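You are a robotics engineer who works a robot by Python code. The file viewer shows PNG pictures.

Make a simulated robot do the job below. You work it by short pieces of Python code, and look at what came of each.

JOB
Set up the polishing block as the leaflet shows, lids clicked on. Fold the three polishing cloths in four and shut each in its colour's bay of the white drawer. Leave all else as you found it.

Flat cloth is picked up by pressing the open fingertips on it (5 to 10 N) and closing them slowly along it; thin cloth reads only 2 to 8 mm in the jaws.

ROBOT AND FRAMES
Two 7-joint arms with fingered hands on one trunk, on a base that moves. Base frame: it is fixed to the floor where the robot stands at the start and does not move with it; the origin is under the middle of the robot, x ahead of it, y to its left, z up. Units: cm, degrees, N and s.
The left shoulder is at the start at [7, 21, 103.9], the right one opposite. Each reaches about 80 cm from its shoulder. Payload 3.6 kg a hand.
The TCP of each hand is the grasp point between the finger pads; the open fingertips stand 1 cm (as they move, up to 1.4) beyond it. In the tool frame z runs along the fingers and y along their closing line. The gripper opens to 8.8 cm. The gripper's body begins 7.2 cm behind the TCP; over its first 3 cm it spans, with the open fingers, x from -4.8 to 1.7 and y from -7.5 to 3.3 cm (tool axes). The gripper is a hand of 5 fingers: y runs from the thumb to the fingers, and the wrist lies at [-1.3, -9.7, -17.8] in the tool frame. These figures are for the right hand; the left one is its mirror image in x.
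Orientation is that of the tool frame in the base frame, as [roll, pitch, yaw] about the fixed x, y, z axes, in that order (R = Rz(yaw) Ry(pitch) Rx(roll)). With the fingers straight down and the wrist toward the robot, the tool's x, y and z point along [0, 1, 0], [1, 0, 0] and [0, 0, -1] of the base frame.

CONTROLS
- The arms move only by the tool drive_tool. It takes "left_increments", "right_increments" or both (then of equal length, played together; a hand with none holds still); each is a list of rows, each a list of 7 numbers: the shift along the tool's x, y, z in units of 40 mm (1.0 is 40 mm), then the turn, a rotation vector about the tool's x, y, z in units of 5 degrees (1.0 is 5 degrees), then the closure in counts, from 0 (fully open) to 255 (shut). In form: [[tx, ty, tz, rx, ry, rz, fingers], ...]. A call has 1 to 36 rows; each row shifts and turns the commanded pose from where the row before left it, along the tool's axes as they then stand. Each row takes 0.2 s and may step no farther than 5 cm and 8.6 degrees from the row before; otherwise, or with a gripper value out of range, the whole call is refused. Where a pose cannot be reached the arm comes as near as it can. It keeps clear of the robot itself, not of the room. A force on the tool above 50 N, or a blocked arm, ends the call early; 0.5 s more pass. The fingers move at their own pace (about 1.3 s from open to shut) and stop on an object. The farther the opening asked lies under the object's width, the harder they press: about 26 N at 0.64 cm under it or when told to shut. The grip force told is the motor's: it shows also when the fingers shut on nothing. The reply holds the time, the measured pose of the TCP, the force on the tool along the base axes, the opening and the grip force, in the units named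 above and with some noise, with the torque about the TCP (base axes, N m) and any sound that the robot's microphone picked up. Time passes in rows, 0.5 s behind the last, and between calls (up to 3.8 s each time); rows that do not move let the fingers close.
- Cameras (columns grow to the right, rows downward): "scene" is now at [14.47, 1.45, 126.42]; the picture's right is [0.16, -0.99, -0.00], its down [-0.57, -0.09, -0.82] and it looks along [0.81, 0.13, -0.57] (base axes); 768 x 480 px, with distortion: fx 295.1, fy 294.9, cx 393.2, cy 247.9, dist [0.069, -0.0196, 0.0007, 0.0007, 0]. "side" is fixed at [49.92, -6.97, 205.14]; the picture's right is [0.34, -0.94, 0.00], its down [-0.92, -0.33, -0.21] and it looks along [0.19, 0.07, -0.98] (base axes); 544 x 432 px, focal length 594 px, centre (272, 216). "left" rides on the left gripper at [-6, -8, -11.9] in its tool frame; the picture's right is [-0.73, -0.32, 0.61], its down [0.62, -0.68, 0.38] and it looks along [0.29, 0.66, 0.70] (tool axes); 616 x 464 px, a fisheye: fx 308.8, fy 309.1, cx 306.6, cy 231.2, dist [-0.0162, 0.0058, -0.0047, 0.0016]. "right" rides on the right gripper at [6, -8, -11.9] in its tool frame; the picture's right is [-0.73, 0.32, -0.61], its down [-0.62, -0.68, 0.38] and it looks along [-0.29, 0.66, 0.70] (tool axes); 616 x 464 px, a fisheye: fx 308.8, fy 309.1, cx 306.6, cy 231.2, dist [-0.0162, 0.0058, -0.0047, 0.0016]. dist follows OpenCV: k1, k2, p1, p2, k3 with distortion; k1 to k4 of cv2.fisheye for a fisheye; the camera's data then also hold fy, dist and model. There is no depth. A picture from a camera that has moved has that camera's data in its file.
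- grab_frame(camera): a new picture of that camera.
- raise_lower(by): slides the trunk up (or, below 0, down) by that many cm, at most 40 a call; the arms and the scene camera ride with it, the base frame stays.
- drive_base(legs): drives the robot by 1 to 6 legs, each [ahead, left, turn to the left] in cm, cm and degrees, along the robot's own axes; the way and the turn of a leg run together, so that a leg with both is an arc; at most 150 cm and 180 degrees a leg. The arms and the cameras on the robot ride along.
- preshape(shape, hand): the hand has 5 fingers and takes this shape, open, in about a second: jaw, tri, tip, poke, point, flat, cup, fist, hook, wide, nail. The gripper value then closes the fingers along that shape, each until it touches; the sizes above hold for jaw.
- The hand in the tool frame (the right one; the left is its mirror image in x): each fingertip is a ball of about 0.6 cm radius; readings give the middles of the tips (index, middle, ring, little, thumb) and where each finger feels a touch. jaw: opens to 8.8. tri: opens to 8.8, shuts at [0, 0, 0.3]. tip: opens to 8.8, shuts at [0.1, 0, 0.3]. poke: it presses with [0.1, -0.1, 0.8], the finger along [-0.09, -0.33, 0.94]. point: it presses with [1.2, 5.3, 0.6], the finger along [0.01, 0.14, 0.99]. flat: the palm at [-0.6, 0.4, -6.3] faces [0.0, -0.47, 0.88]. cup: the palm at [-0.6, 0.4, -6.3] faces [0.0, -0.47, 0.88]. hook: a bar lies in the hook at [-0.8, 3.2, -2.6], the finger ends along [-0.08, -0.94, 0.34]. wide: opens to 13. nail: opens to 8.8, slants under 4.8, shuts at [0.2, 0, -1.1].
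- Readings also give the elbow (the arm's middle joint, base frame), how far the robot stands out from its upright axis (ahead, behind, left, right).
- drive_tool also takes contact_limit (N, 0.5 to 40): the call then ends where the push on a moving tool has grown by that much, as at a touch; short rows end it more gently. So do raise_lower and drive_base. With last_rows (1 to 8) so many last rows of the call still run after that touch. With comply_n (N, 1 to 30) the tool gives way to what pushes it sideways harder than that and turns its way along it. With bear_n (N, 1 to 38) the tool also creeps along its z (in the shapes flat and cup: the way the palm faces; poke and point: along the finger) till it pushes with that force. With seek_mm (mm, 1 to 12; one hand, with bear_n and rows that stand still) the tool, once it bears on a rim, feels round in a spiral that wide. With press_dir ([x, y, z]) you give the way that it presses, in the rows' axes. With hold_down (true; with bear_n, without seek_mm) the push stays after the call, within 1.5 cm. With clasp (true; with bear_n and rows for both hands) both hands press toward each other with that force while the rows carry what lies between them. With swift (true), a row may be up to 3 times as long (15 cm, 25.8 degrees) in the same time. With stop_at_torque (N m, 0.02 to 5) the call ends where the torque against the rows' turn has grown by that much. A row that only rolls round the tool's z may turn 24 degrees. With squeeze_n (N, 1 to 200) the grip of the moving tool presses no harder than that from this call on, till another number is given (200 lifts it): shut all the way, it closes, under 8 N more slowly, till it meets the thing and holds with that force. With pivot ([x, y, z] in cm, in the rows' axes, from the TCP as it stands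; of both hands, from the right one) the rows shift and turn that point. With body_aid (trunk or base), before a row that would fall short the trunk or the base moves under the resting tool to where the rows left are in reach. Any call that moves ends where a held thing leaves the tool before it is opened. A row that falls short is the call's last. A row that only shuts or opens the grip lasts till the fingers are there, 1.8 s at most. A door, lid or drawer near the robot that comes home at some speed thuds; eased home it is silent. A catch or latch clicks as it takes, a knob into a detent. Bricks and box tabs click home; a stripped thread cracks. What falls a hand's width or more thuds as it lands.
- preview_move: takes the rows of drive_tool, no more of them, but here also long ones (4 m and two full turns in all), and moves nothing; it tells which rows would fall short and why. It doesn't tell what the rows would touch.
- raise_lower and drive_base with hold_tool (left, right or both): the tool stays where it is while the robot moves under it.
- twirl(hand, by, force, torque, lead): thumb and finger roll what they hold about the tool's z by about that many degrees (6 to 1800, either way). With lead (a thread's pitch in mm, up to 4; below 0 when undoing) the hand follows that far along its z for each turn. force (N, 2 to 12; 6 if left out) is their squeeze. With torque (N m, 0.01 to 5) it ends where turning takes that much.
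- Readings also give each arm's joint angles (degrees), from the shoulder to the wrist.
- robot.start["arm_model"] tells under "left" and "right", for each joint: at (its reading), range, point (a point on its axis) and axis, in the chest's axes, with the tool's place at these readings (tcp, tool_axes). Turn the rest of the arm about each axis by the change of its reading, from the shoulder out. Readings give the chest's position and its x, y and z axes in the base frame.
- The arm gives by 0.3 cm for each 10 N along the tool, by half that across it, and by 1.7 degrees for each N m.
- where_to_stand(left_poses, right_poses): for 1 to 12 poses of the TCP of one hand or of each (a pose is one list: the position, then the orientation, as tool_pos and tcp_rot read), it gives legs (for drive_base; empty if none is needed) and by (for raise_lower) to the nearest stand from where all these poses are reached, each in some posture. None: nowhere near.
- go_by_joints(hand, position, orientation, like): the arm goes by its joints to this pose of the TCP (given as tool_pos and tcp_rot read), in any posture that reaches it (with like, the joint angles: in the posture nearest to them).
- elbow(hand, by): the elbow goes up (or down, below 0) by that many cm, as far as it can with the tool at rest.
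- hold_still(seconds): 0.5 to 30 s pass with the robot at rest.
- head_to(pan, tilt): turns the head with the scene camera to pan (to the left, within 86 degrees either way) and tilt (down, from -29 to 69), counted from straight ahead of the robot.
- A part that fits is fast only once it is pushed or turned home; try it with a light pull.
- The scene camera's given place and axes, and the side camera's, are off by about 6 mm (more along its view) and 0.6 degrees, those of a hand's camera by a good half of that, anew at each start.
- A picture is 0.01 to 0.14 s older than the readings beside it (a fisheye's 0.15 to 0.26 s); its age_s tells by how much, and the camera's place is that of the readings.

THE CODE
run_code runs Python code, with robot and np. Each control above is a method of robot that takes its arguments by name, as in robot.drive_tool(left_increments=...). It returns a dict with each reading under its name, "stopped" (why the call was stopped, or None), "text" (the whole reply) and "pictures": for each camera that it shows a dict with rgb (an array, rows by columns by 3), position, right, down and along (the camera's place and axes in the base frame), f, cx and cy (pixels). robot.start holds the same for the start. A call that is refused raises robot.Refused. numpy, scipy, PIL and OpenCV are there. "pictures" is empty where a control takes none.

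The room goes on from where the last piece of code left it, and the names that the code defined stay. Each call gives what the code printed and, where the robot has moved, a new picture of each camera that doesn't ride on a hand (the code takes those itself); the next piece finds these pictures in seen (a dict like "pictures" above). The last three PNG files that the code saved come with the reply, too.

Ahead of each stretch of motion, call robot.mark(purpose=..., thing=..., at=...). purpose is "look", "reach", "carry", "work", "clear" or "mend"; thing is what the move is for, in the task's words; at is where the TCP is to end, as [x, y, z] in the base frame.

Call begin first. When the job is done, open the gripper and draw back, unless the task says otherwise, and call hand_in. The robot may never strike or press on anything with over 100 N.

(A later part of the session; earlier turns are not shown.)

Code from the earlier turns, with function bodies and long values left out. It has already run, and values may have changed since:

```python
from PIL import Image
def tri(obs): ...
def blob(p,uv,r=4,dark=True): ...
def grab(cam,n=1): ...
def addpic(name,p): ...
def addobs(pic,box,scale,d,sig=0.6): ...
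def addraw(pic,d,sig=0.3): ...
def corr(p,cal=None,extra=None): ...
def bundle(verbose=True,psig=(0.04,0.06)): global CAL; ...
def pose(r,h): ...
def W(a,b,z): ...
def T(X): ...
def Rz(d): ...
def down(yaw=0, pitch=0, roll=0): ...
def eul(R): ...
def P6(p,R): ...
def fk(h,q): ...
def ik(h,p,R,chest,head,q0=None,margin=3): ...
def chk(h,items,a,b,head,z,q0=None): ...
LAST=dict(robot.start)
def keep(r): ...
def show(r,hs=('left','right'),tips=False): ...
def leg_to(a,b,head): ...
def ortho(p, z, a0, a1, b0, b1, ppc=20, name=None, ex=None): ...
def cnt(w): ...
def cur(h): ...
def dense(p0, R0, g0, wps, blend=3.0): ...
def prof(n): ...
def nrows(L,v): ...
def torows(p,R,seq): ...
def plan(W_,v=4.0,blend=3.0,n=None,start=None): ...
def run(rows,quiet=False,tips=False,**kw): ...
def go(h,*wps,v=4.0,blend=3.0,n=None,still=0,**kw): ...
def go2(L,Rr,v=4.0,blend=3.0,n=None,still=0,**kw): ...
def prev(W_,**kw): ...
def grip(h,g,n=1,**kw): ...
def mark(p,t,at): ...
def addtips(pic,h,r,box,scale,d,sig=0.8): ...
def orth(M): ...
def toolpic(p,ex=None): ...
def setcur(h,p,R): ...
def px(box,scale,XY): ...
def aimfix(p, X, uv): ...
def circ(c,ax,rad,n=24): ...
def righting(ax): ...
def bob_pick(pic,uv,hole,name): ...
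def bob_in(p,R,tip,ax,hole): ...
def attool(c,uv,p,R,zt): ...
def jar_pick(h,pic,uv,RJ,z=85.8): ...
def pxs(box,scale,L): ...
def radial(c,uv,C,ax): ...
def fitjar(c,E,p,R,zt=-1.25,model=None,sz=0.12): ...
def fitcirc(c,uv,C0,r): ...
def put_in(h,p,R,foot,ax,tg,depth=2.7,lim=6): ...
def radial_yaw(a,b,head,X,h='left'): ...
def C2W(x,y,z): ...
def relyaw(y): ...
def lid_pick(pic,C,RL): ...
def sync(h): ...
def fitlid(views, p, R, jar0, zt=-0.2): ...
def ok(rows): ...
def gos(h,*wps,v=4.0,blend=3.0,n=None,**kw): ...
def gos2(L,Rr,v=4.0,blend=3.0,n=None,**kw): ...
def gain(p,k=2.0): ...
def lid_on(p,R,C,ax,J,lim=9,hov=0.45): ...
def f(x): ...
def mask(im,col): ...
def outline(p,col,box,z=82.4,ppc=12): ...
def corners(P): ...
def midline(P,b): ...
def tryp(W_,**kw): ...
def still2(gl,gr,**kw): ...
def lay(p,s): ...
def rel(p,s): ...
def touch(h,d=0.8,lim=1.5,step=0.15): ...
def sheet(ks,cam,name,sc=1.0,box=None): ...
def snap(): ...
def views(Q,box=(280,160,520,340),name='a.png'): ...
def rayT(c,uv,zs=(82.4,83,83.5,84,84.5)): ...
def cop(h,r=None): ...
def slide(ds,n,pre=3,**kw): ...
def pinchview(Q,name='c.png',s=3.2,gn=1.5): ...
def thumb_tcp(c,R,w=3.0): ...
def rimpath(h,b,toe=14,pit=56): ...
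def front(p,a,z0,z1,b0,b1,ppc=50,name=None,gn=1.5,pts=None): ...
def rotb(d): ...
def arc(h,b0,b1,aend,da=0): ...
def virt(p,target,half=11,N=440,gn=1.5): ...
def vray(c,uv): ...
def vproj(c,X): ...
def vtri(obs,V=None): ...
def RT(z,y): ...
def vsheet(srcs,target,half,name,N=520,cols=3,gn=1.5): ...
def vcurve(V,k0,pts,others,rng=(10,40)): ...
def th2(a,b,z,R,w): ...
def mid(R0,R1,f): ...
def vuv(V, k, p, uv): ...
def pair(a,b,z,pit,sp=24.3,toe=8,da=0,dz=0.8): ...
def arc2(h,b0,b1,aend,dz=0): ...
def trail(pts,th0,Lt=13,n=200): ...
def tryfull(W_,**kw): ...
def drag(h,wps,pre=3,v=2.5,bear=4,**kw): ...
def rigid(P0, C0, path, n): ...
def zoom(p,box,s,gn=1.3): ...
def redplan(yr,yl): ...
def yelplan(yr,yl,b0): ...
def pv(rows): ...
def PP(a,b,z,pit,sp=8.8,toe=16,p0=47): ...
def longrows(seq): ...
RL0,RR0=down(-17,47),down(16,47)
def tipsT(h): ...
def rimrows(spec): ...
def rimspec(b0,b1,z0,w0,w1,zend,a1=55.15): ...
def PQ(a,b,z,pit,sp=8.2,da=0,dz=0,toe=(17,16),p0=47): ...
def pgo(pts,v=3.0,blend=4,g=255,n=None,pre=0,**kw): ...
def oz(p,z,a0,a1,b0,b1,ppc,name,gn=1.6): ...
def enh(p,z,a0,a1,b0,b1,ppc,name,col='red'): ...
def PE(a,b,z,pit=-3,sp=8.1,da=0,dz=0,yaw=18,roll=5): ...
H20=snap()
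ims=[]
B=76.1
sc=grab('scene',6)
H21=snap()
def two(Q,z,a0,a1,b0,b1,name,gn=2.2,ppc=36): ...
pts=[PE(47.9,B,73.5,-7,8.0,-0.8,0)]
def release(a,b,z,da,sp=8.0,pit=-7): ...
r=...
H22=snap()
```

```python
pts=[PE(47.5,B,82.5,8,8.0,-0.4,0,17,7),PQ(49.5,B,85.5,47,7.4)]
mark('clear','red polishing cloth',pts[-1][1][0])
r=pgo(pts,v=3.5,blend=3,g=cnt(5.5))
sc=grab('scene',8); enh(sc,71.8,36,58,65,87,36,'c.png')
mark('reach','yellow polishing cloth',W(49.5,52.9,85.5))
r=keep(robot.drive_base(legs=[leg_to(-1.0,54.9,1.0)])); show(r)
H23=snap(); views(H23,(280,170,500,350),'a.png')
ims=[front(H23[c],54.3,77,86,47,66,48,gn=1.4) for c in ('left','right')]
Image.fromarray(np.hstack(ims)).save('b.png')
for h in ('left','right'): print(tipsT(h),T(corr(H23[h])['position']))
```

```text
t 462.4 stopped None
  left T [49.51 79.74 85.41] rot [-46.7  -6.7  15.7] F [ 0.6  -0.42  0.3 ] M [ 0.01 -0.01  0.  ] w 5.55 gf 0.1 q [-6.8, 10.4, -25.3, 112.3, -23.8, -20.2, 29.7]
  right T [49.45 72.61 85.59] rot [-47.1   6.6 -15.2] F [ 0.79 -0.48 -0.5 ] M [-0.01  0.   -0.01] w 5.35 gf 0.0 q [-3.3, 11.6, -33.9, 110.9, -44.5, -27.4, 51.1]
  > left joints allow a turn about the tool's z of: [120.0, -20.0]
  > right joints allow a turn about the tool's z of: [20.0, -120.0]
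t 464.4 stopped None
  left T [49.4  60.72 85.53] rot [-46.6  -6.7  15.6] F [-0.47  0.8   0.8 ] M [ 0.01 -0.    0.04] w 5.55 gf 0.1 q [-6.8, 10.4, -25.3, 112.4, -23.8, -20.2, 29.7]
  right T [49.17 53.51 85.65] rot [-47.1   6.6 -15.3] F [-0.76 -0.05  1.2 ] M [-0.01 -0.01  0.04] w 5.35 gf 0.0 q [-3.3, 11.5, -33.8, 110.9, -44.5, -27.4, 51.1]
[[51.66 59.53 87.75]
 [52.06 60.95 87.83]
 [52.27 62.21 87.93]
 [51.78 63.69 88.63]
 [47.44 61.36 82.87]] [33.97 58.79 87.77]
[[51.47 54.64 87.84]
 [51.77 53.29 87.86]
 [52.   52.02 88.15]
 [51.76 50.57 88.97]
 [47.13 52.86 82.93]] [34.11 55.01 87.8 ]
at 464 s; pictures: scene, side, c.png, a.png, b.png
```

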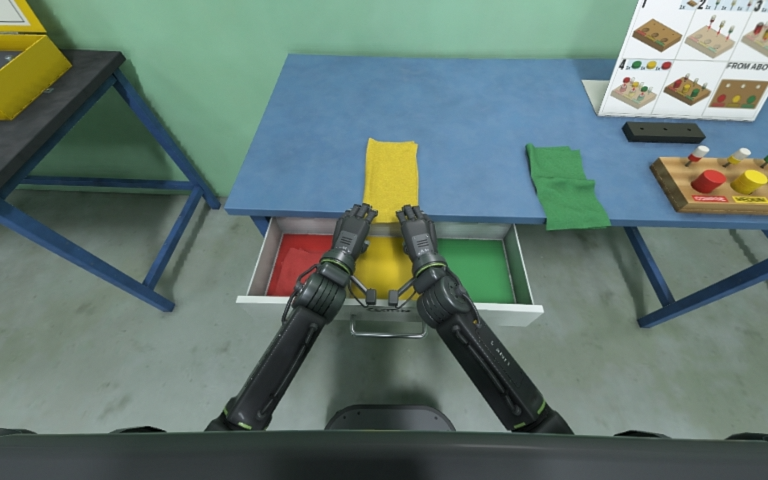

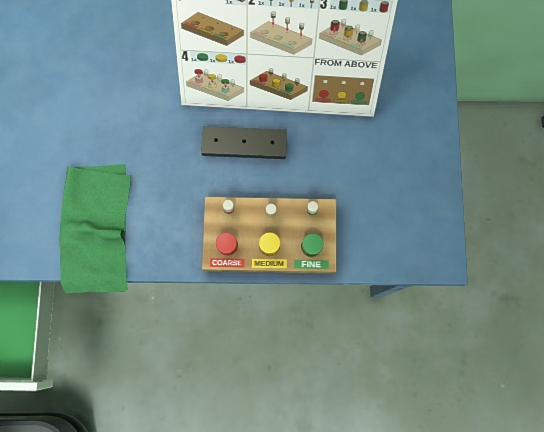

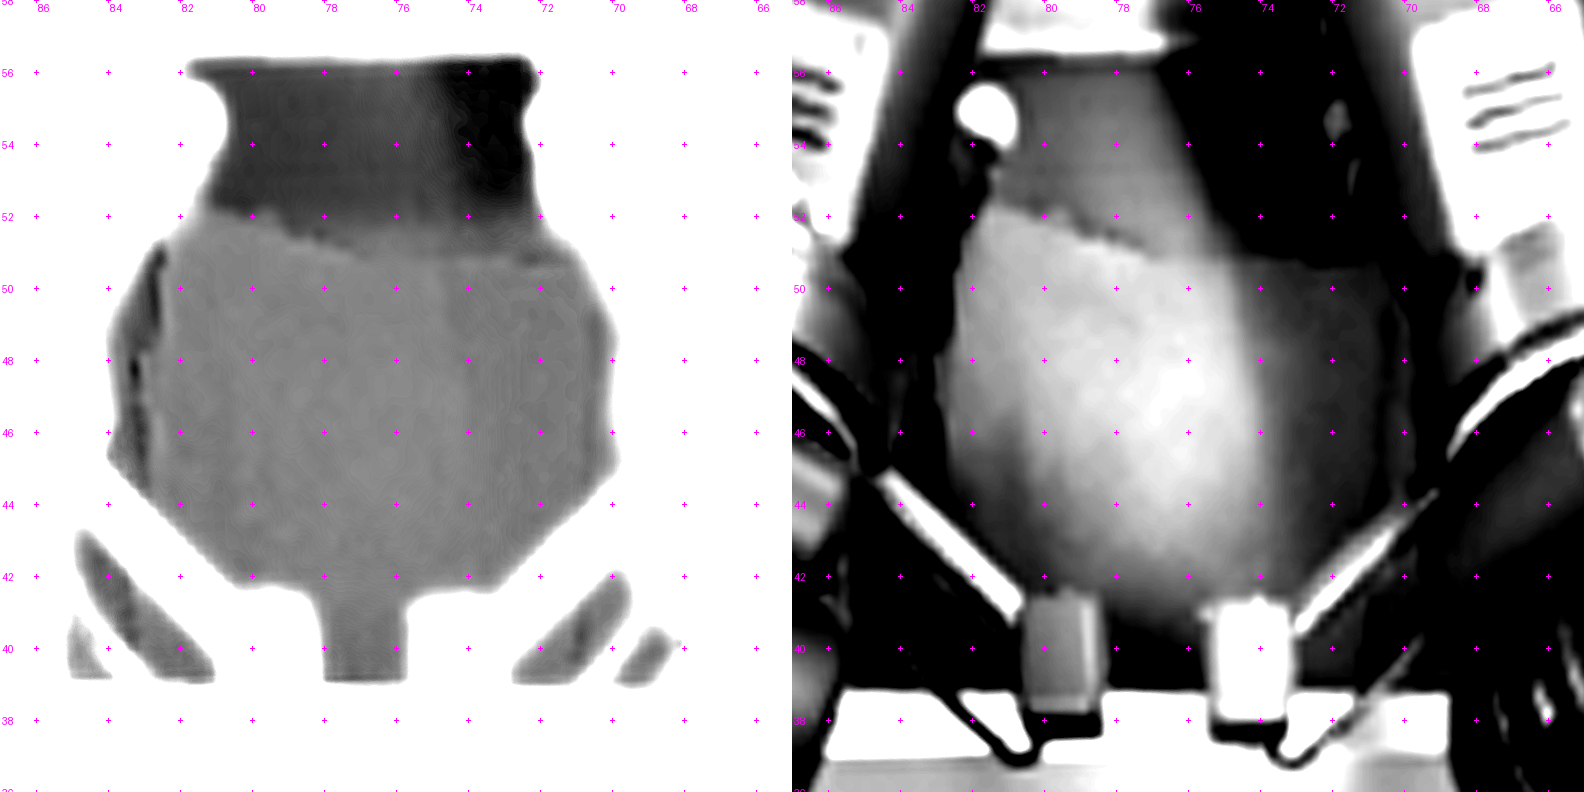

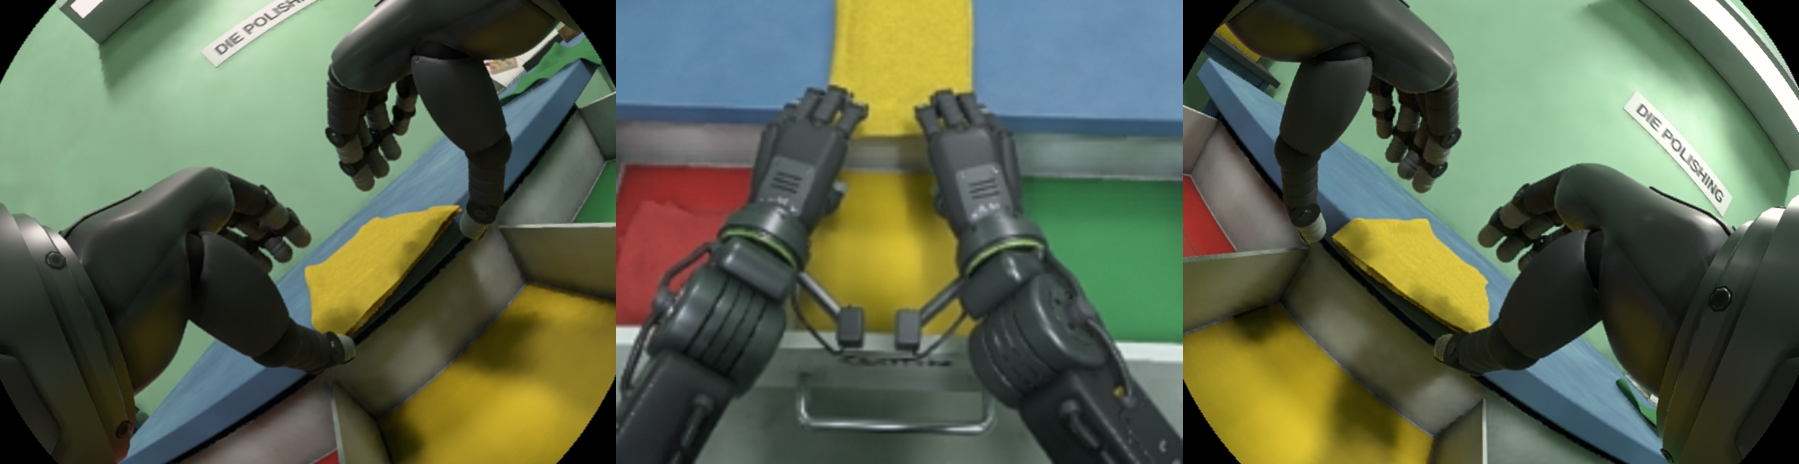

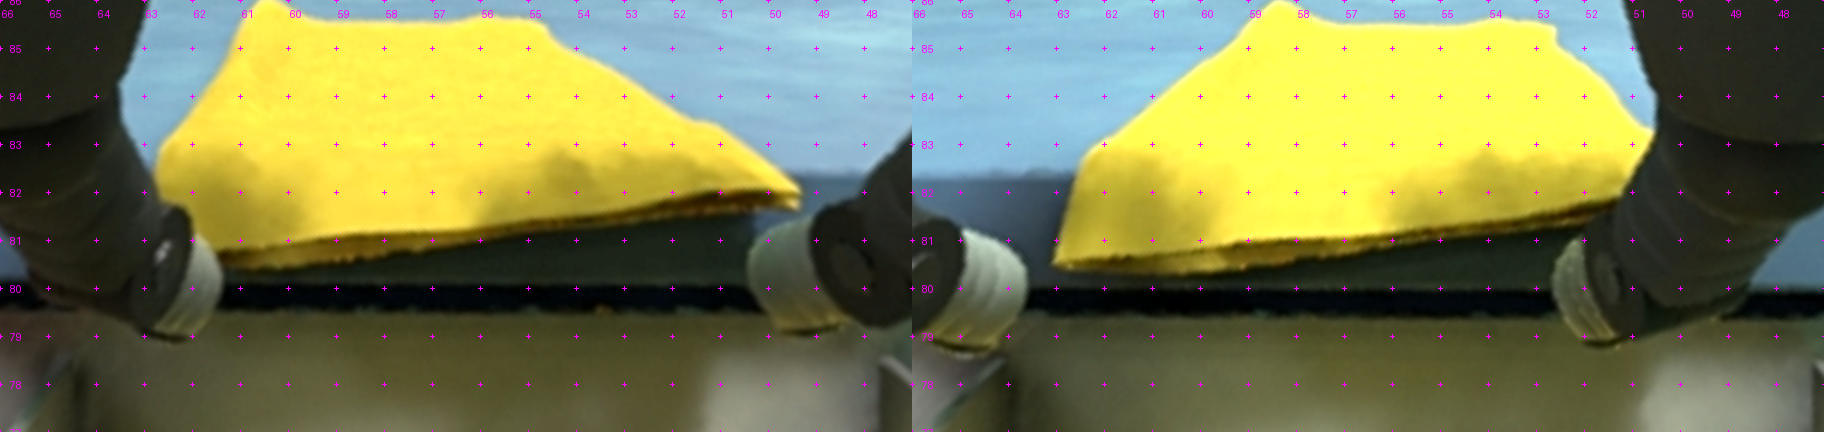

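```python
def rimgo(bl,br,zl,zr,al=55.3,ar=55.15,w0=6.0,zend=82.15):
    spec={}
    for h,R,b,z0,a1 in (('left',RL0,bl,zl,al),('right',RR0,br,zr,ar)):
        p,Rc=cur(h); w=LAST[h+'_grip_width']; c=T(p+Rc@np.array([0,-(w/2+0.65),0.3]))
        pre=[(c[0]+(52-c[0])*f,c[1]+(b-c[1])*f,c[2]+(z0+0.35-c[2])*g,w0,w0) for f,g in ((0.15,0.2),(0.5,0.62),(1,1))]
        spec[h]=(R,pre+rimspec(b,b,z0,w0,0.0,zend,a1))
    rows=rimrows(spec); ok(rows); return run(rows,tips=True)
mark('reach','yellow polishing cloth',W(55.4,52.1,82.8))
r=rimgo(60.9,52.1,78.6,79.5)
H24=snap(); views(H24,(280,170,500,350),'a.png')
ims=[front(H24[c],54.4,79,87,47,66,48,gn=1.4) for c in ('left','right')]
Image.fromarray(np.hstack(ims)).save('b.png')
for h in ('left','right'): print(tipsT(h))
```

```text
t 468.2 stopped None
  left T [55.35 60.88 82.74] rot [-46.6  -6.8  16.1] F [ 0.32 -0.   -0.4 ] M [ 0.   -0.02  0.02] w 0.29 gf 26.0 q [3.2, 8.3, -24.5, 96.6, -21.6, -13.9, 30.3]
   tips [[-0.52, 0.77, 0.36], [0.88, 0.16, 0.34], [2.31, 0.08, 0.02], [3.47, 0.15, -0.99], [-0.01, -0.53, 0.24]]
  right T [55.49 52.16 82.98] rot [-46.5   6.6 -15.3] F [-0.7   2.25  3.3 ] M [-0.01 -0.01  0.01] w 0.26 gf 25.5 q [4.9, 9.3, -30.0, 96.4, -42.5, -19.8, 53.1]
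   tips [[0.59, 0.51, 0.37], [-0.87, 0.17, 0.33], [-2.25, -0.16, -0.03], [-3.64, 0.03, -0.99], [0.08, -1.06, 0.23]]
  > left joints allow a turn about the tool's z of: [280.0, -10.0]
  > right joints allow a turn about the tool's z of: [20.0, -130.0]
[[55.95 60.15 83.05]
 [55.95 61.62 82.63]
 [56.09 63.07 82.79]
 [55.77 64.38 83.54]
 [55.17 60.93 82.19]]
[[55.92 52.9  83.1 ]
 [56.08 51.43 82.88]
 [56.   49.97 82.88]
 [55.84 48.47 83.68]
 [54.94 52.08 82.05]]
at 469 s; pictures: scene, side, a.png, b.png
```

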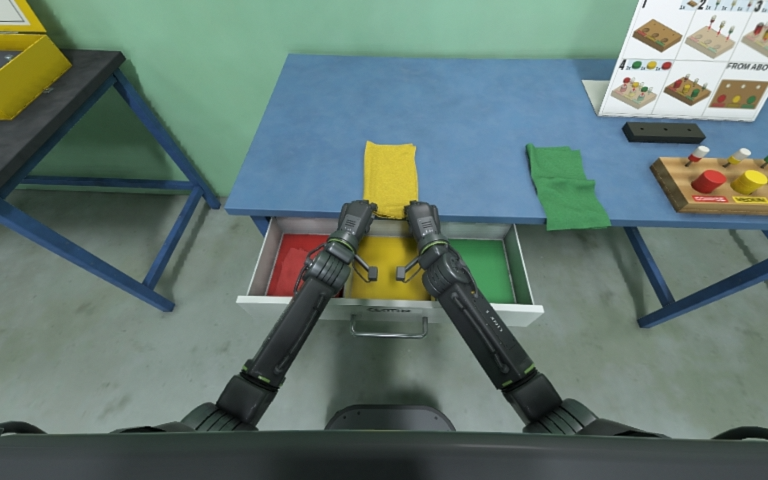

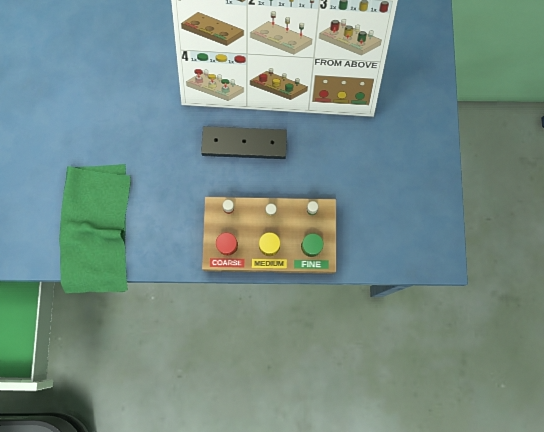

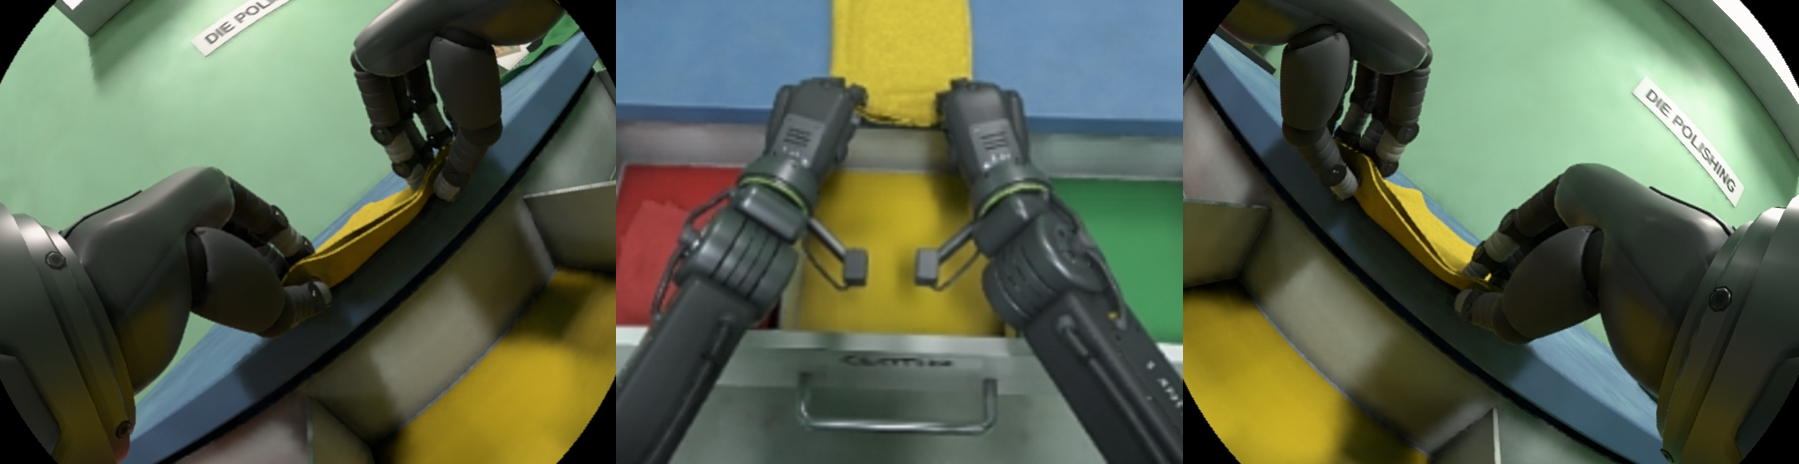

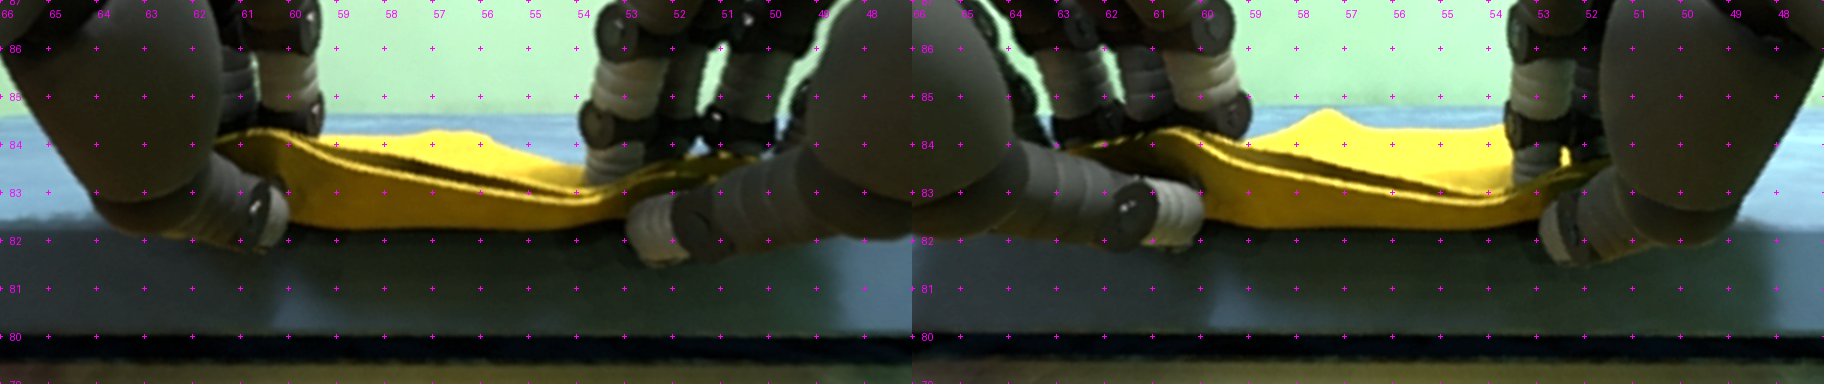

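```python
B=56.2; SP=8.7
mark('carry','yellow polishing cloth',W(53,B-4.3,109.6))
r=pgo([PQ(55.2,56.5,86,47,SP,0,-0.3),PQ(54.3,56.4,98,45,SP,0,-0.4),PQ(54.6,B,108.3,43,SP,0,-0.4),PQ(52.8,B,109.6,43,SP,0,-0.4)],v=3.0,tips=True)
H25=snap(); H25=snap(); views(H25,(280,60,500,330),'a.png')
ims=[front(H25[c],53.5,78,114,45,67,22,gn=1.3) for c in ('left','scene','right')]
Image.fromarray(np.hstack(ims)).save('b.png')
for c in H25: print(T(corr(H25[c])['position']))
```

```text
t 471.4 stopped None
  left T [ 52.74  60.39 109.49] rot [-42.8  -7.6  15.6] F [-0.5  -2.37 -0.5 ] M [-0.04 -0.01  0.  ] w 0.0 gf 26.1 q [30.2, 13.6, -28.7, 131.2, 2.5, -72.8, 25.4]
   tips [[-0.76, 0.99, 0.37], [1.13, 0.06, 0.27], [2.4, 0.0, 0.05], [3.47, 0.15, -0.99], [-0.22, -0.06, -0.03]]
  right T [ 52.72  51.74 109.51] rot [-42.8   7.2 -14.5] F [-0.23  2.09  0.6 ] M [-0.03 -0.01 -0.01] w 0.02 gf 25.5 q [34.0, 16.8, -34.8, 131.2, -2.5, -76.1, 34.0]
   tips [[0.49, 0.59, 0.34], [-0.76, 0.13, 0.41], [-2.33, -0.2, 0.03], [-3.57, 0.04, -1.09], [0.15, -0.46, 0.24]]
  > left joints allow a turn about the tool's z of: [300.0, -20.0]
  > right joints allow a turn about the tool's z of: [10.0, -310.0]
[ 11.85  54.99 136.93]
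[ 37.55  58.7  112.63]
[ 37.96  53.48 112.84]
at 474 s; pictures: scene, side, a.png, b.png
```

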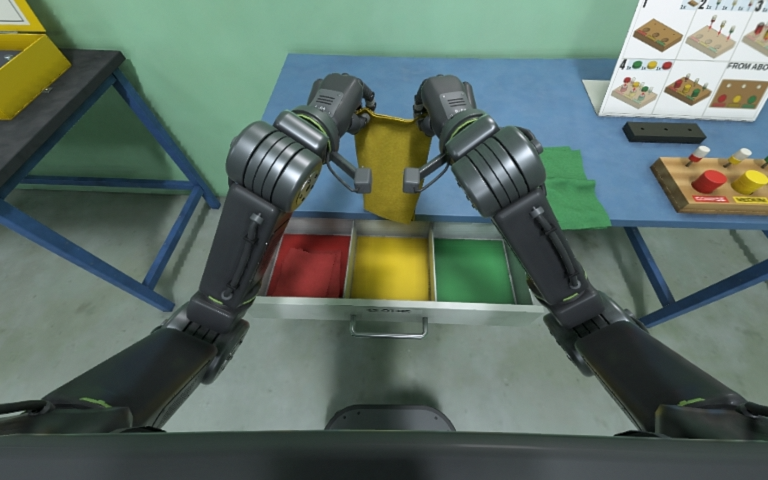

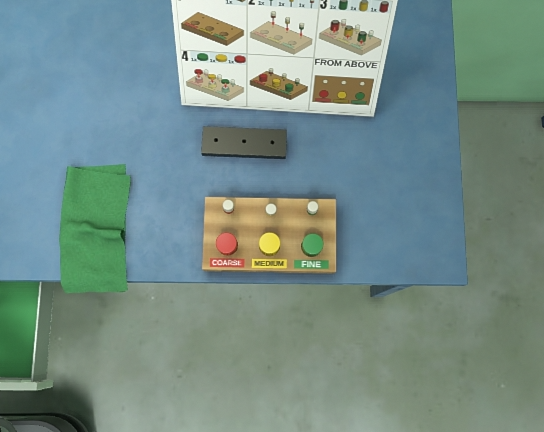

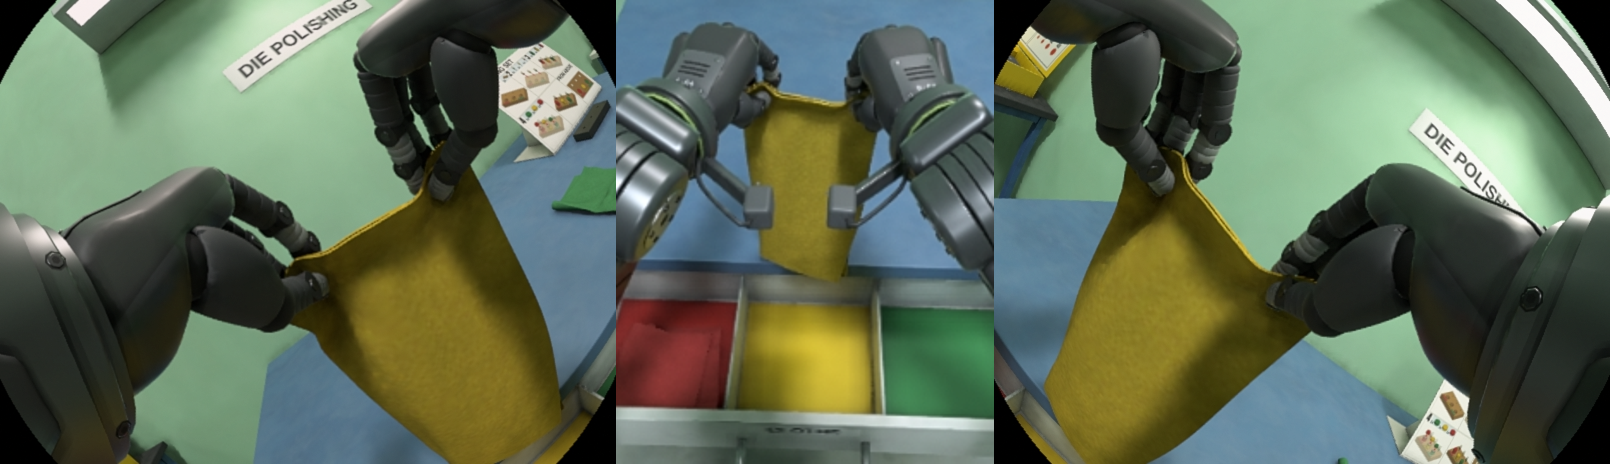

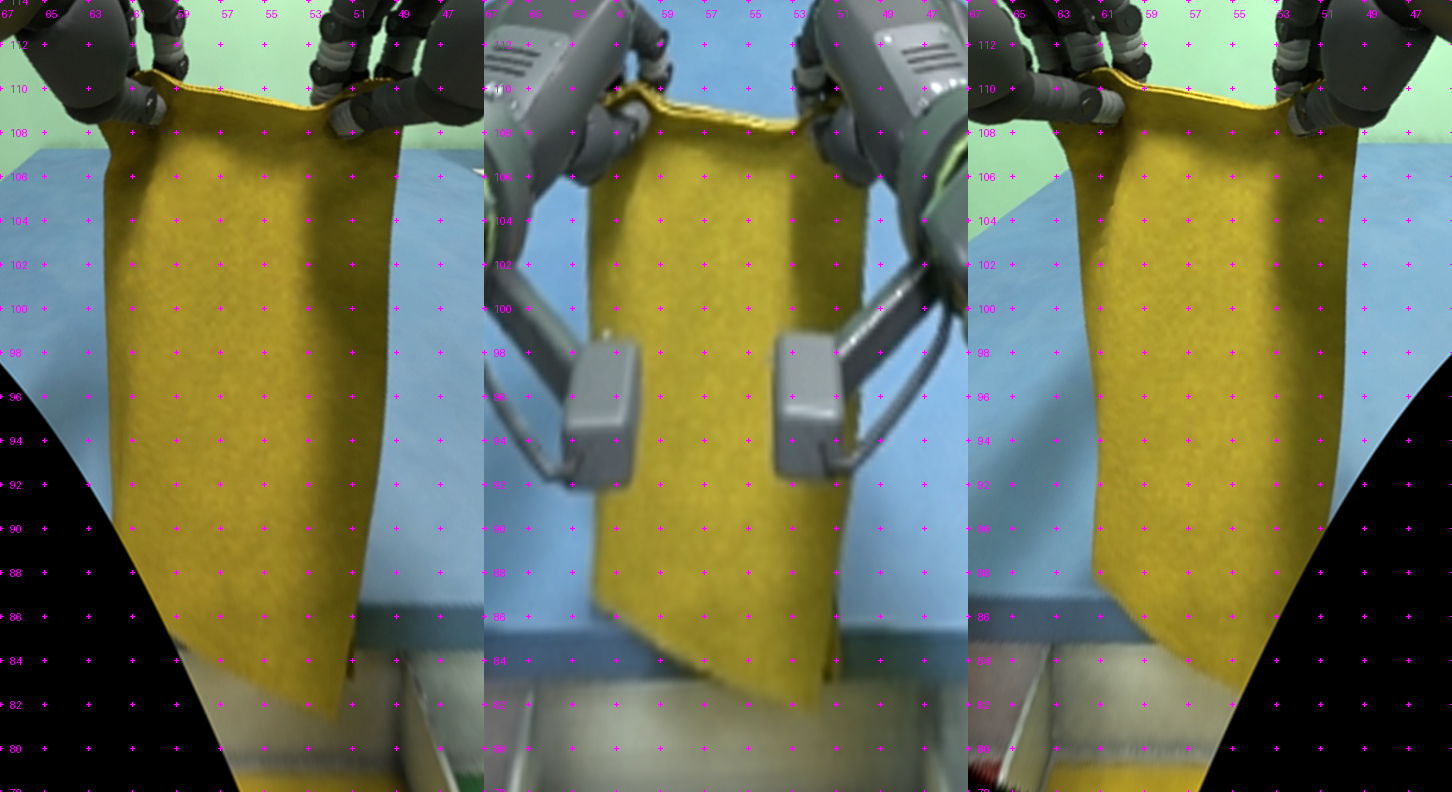

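```python
B=56.0
mark('carry','yellow polishing cloth',W(57.5,B-4.3,99.8))
r=pgo([PQ(52.6,B,105.5,42,SP,0,-1.0),PQ(57.3,B,99.2,42,SP,0,-1.1)],v=2.0,blend=3)
H26=snap(); views(H26,(300,120,480,320),'a.png')
ims=[front(H26[c],55.5,68,104,45,67,22,gn=1.3) for c in ('left','scene','right')]
Image.fromarray(np.hstack(ims)).save('b.png')
for c in H26: print(T(corr(H26[c])['position']))
```

```text
t 475.7 stopped None
  left T [57.49 60.65 98.62] rot [-41.9  -7.6  15.4] F [ 0.57 -2.95  0.1 ] M [0.   0.01 0.04] w 0.0 gf 26.1 q [21.1, 15.1, -29.7, 115.4, -1.9, -49.5, 26.5]
  right T [57.28 51.67 99.75] rot [-41.5   6.9 -14.6] F [-0.4   3.42  0.2 ] M [ 0.06 -0.02 -0.01] w 0.02 gf 25.7 q [26.1, 19.0, -36.9, 117.1, -8.3, -55.9, 38.1]
  > left joints allow a turn about the tool's z of: [300.0, -30.0]
  > right joints allow a turn about the tool's z of: [40.0, -300.0]
[ 11.84  54.99 136.94]
[ 42.32  58.86 102.14]
[ 42.51  53.47 103.27]
at 476 s; pictures: scene, side, a.png, b.png
```

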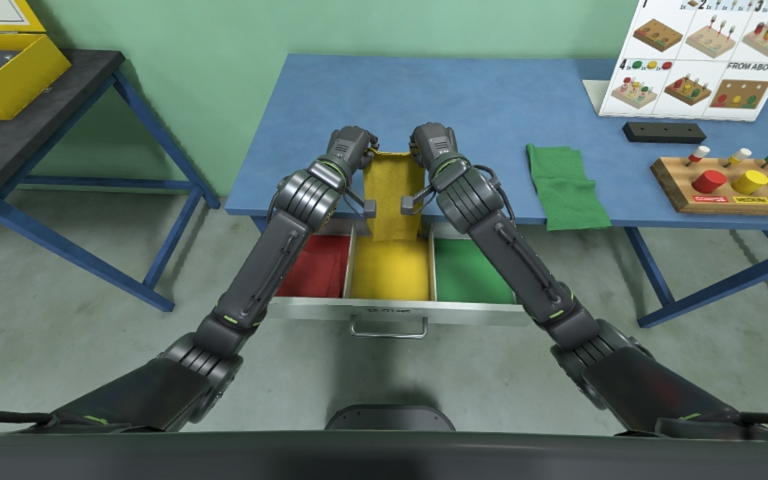

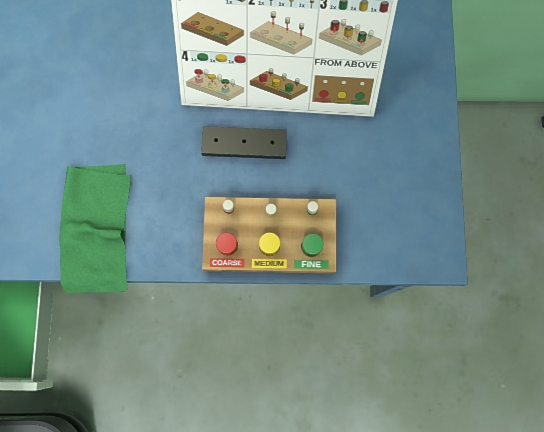

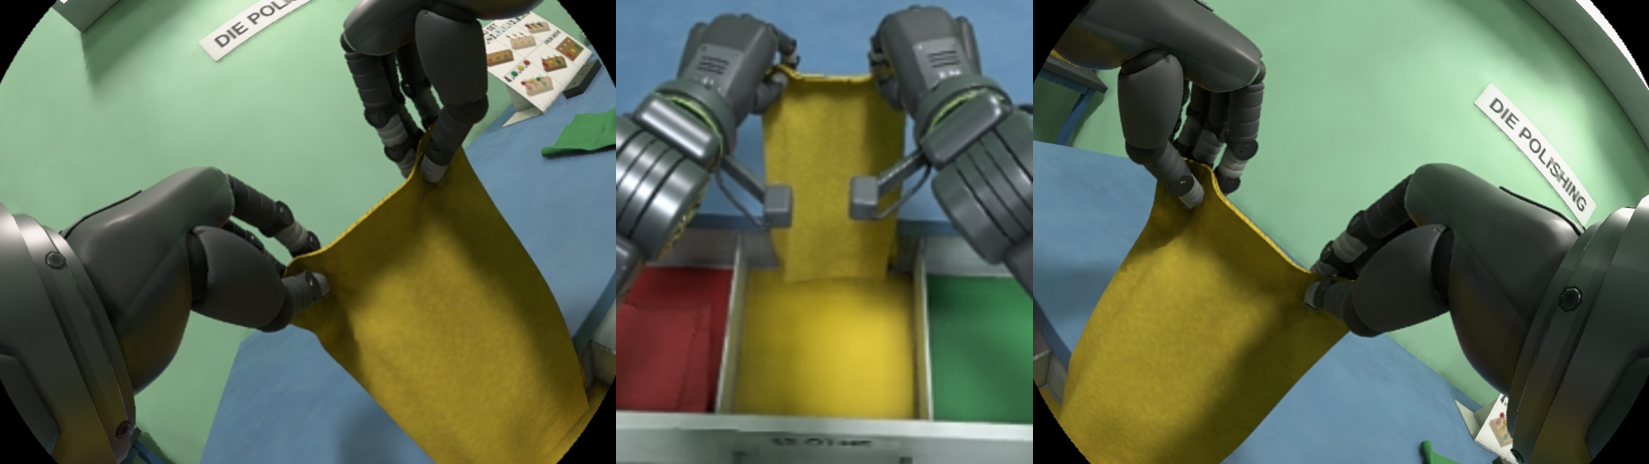

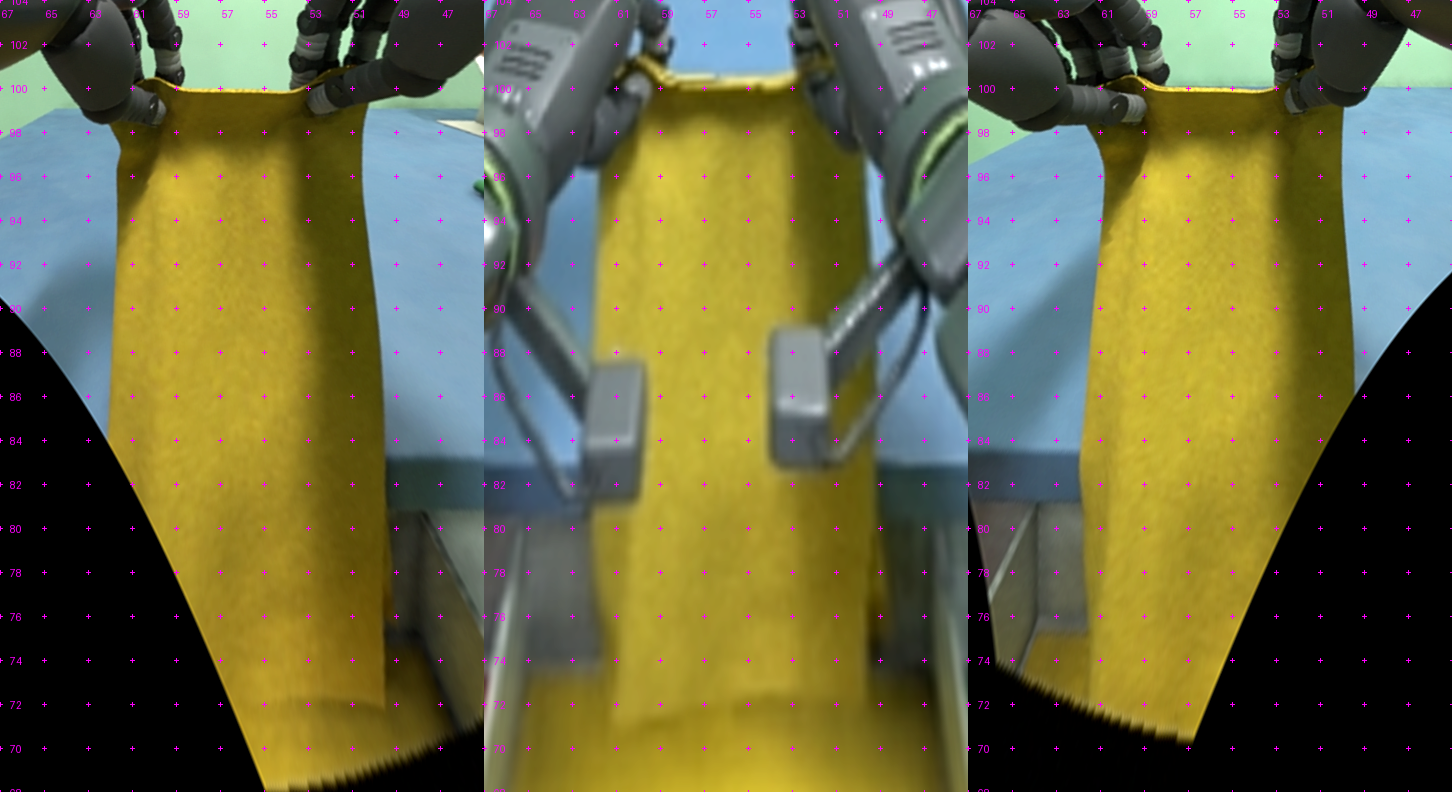

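```python
H27=snap(); H27['scene']=grab('scene',6)
ims=[front(H27[c],55.5,68,84,45,67,40,gn=1.6) for c in ('left','scene')]
Image.fromarray(np.hstack(ims)).save('b.png')
```

```text
at 476 s; pictures: b.png
```

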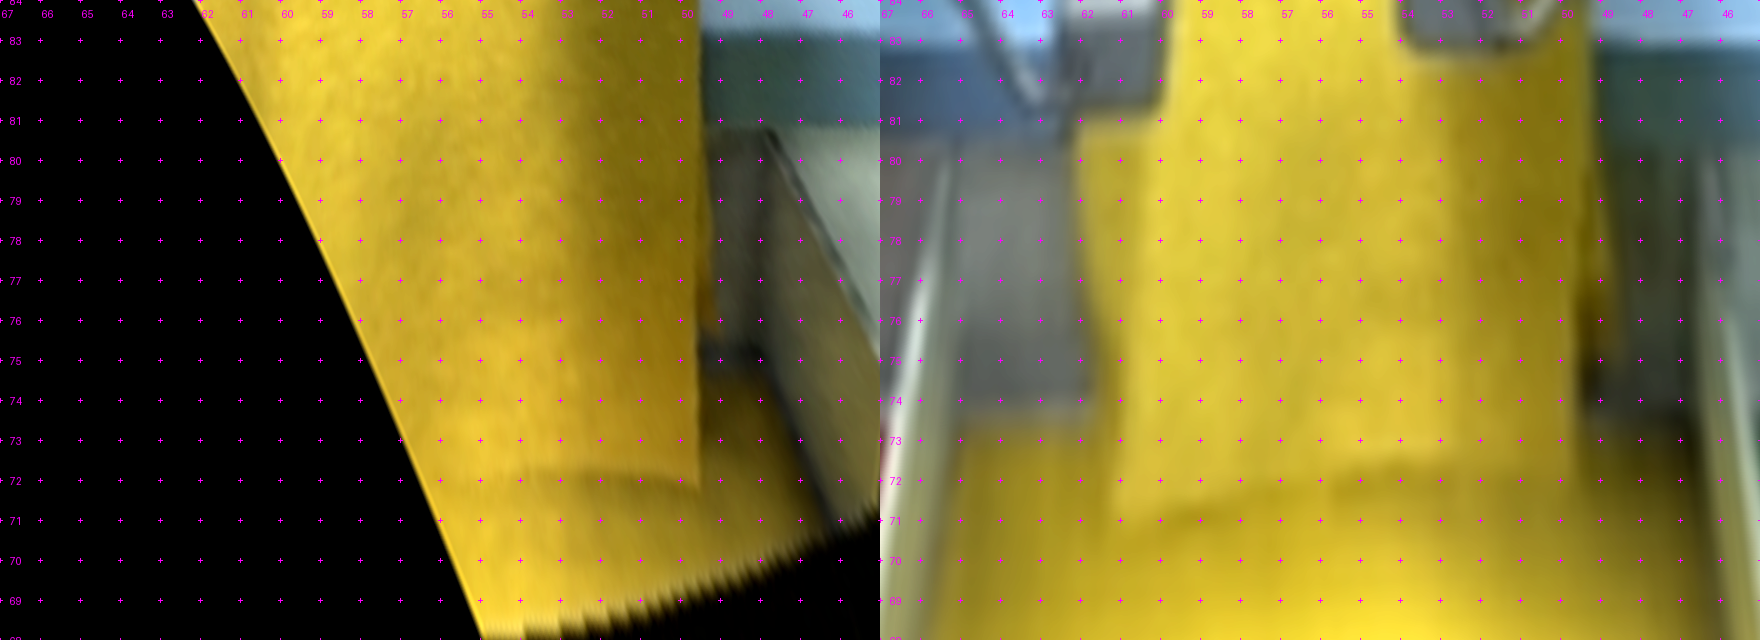

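```python
SP=8.6
mark('work','yellow polishing cloth',W(37,B-4.3,88.3))
r=pgo([PQ(56.6,B,97.3,42,SP,0,-1.0),PQ(52,B,96.0,42,SP,0.1,-1.0),PQ(45,B,92.6,42,SP,0.2,-0.9),PQ(37.2,B,87.8,41,SP,0.4,-0.8)],v=2.0,blend=2)
H28=snap(); sc=grab('scene',10); views(H28,(310,190,470,340),'a.png'); enh(sc,71.2,38,58,45,67,40,'b.png','yellow')
```

```text
t 479.4 stopped None
  left T [37.07 60.45 87.51] rot [-40.7  -7.7  15.9] F [ 0.16 -2.6   0.2 ] M [-0.01 -0.03  0.01] w 0.0 gf 26.3 q [-25.3, 17.1, -30.1, 134.4, -30.8, -30.0, 32.9]
  right T [36.9  51.79 88.26] rot [-41.1   7.6 -14.8] F [-0.09  2.78  0.1 ] M [ 0.02  0.   -0.03] w 0.02 gf 26.0 q [-17.9, 23.4, -41.7, 134.7, -47.2, -42.1, 52.4]
  > left joints allow a turn about the tool's z of: [270.0, -20.0]
  > right joints allow a turn about the tool's z of: [40.0, -260.0]
at 480 s; pictures: scene, side, a.png, b.png
```

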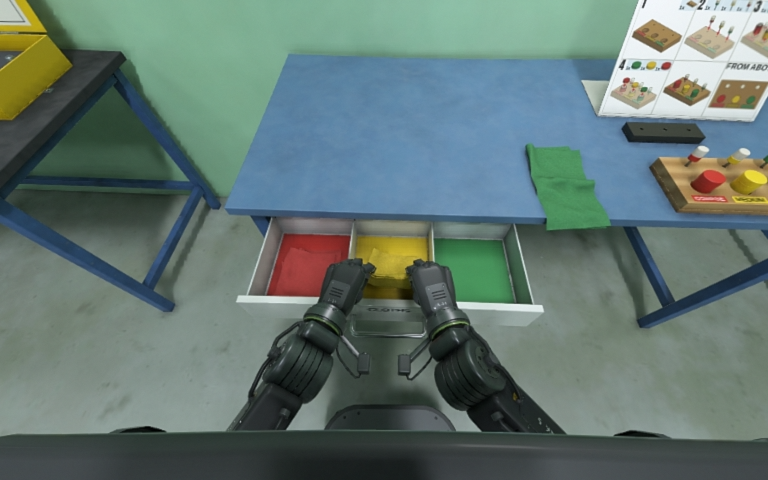

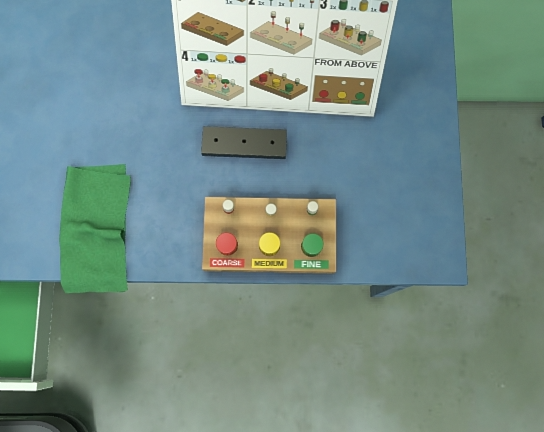

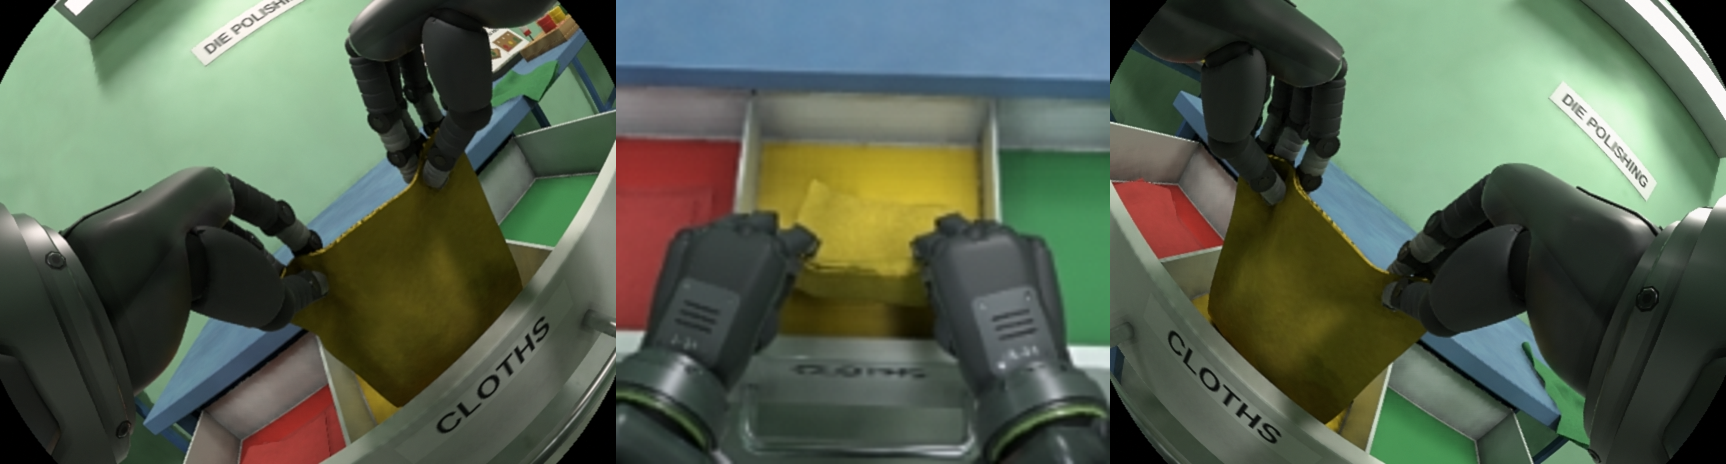

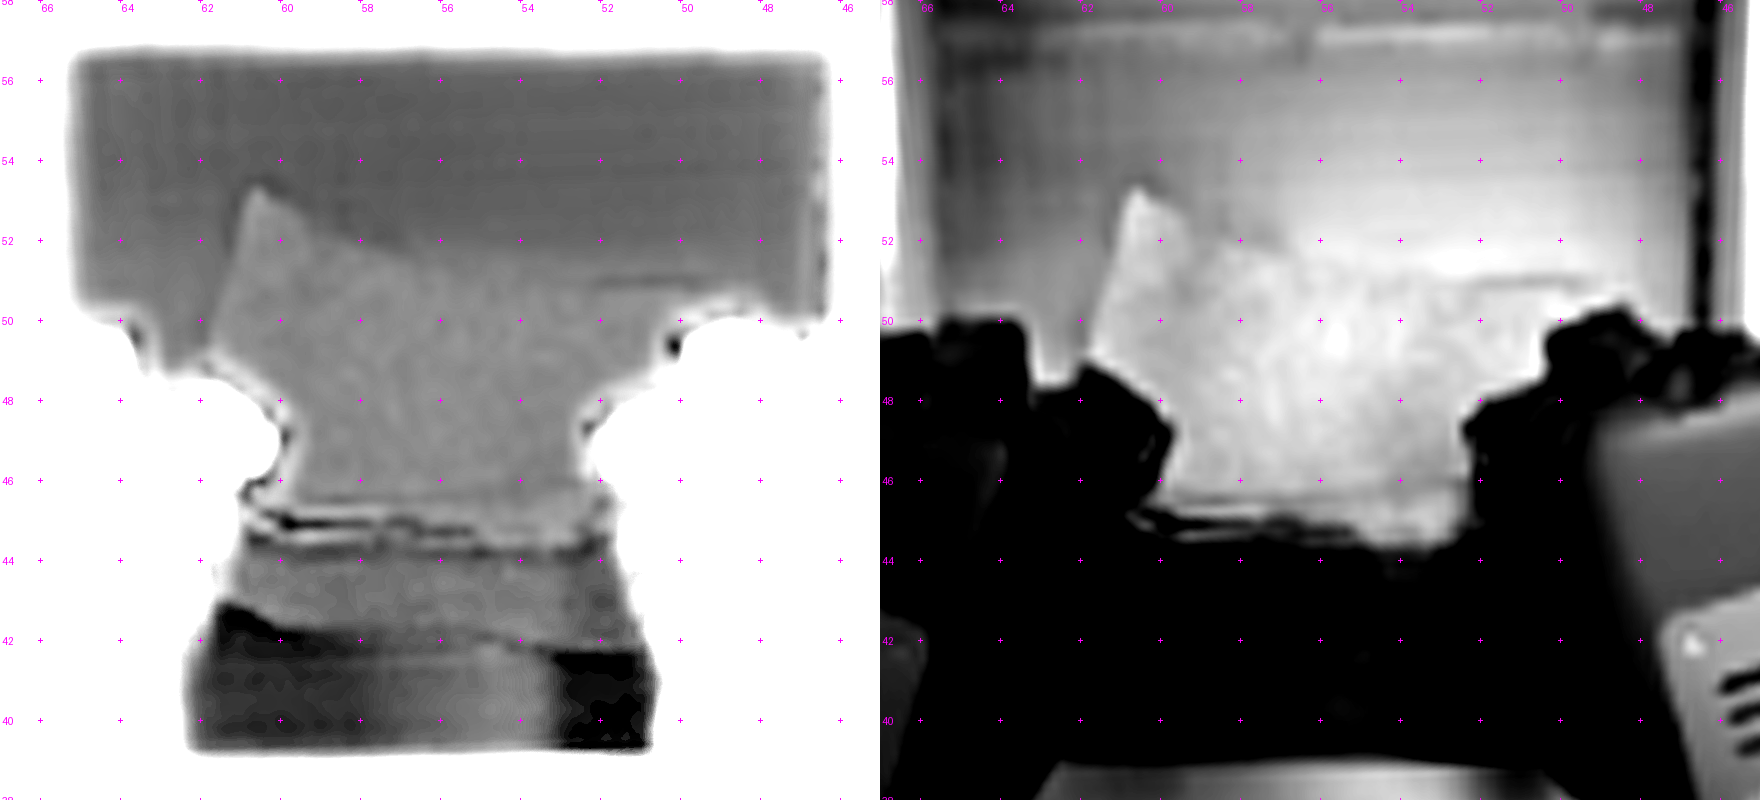

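```python
B=55.7
pts=[PQ(37.6,56.0,85.6,35,SP,0.2,-0.6),PE(42,55.9,81.8,14,8.5,0,-0.2,15,8),PE(46.0,B,77.6,3,8.4,0,0,17,6),PE(48.0,B,75.2,-3,8.3,0,0)]
mark('work','yellow polishing cloth',pts[-1][1][0])
r=pgo(pts,v=2.0,blend=1.5)
H29=snap(); views(H29,(310,190,470,340),'a.png'); two(H29,71.8,34,58,44,68,'b.png',1.6)
```

```text
t 483.1 stopped None
  left T [48.02 59.58 75.34] rot [ 3.8 -5.6 17.7] F [ 0.65 -1.49  0.  ] M [-0.01  0.01  0.01] w 0.0 gf 25.6 q [15.4, 11.9, -34.0, 97.0, 13.9, -68.5, 19.1]
  right T [48.03 51.37 75.12] rot [  3.9   5.2 -17.6] F [ 0.23  0.98 -0.9 ] M [0.08 0.01 0.  ] w 0.02 gf 25.5 q [18.9, 17.3, -40.8, 98.0, 15.0, -67.8, 28.7]
  > left joints allow a turn about the tool's z of: [110.0, -30.0]
  > right joints allow a turn about the tool's z of: [30.0, -120.0]
at 483 s; pictures: scene, side, a.png, t.png, b.png
```

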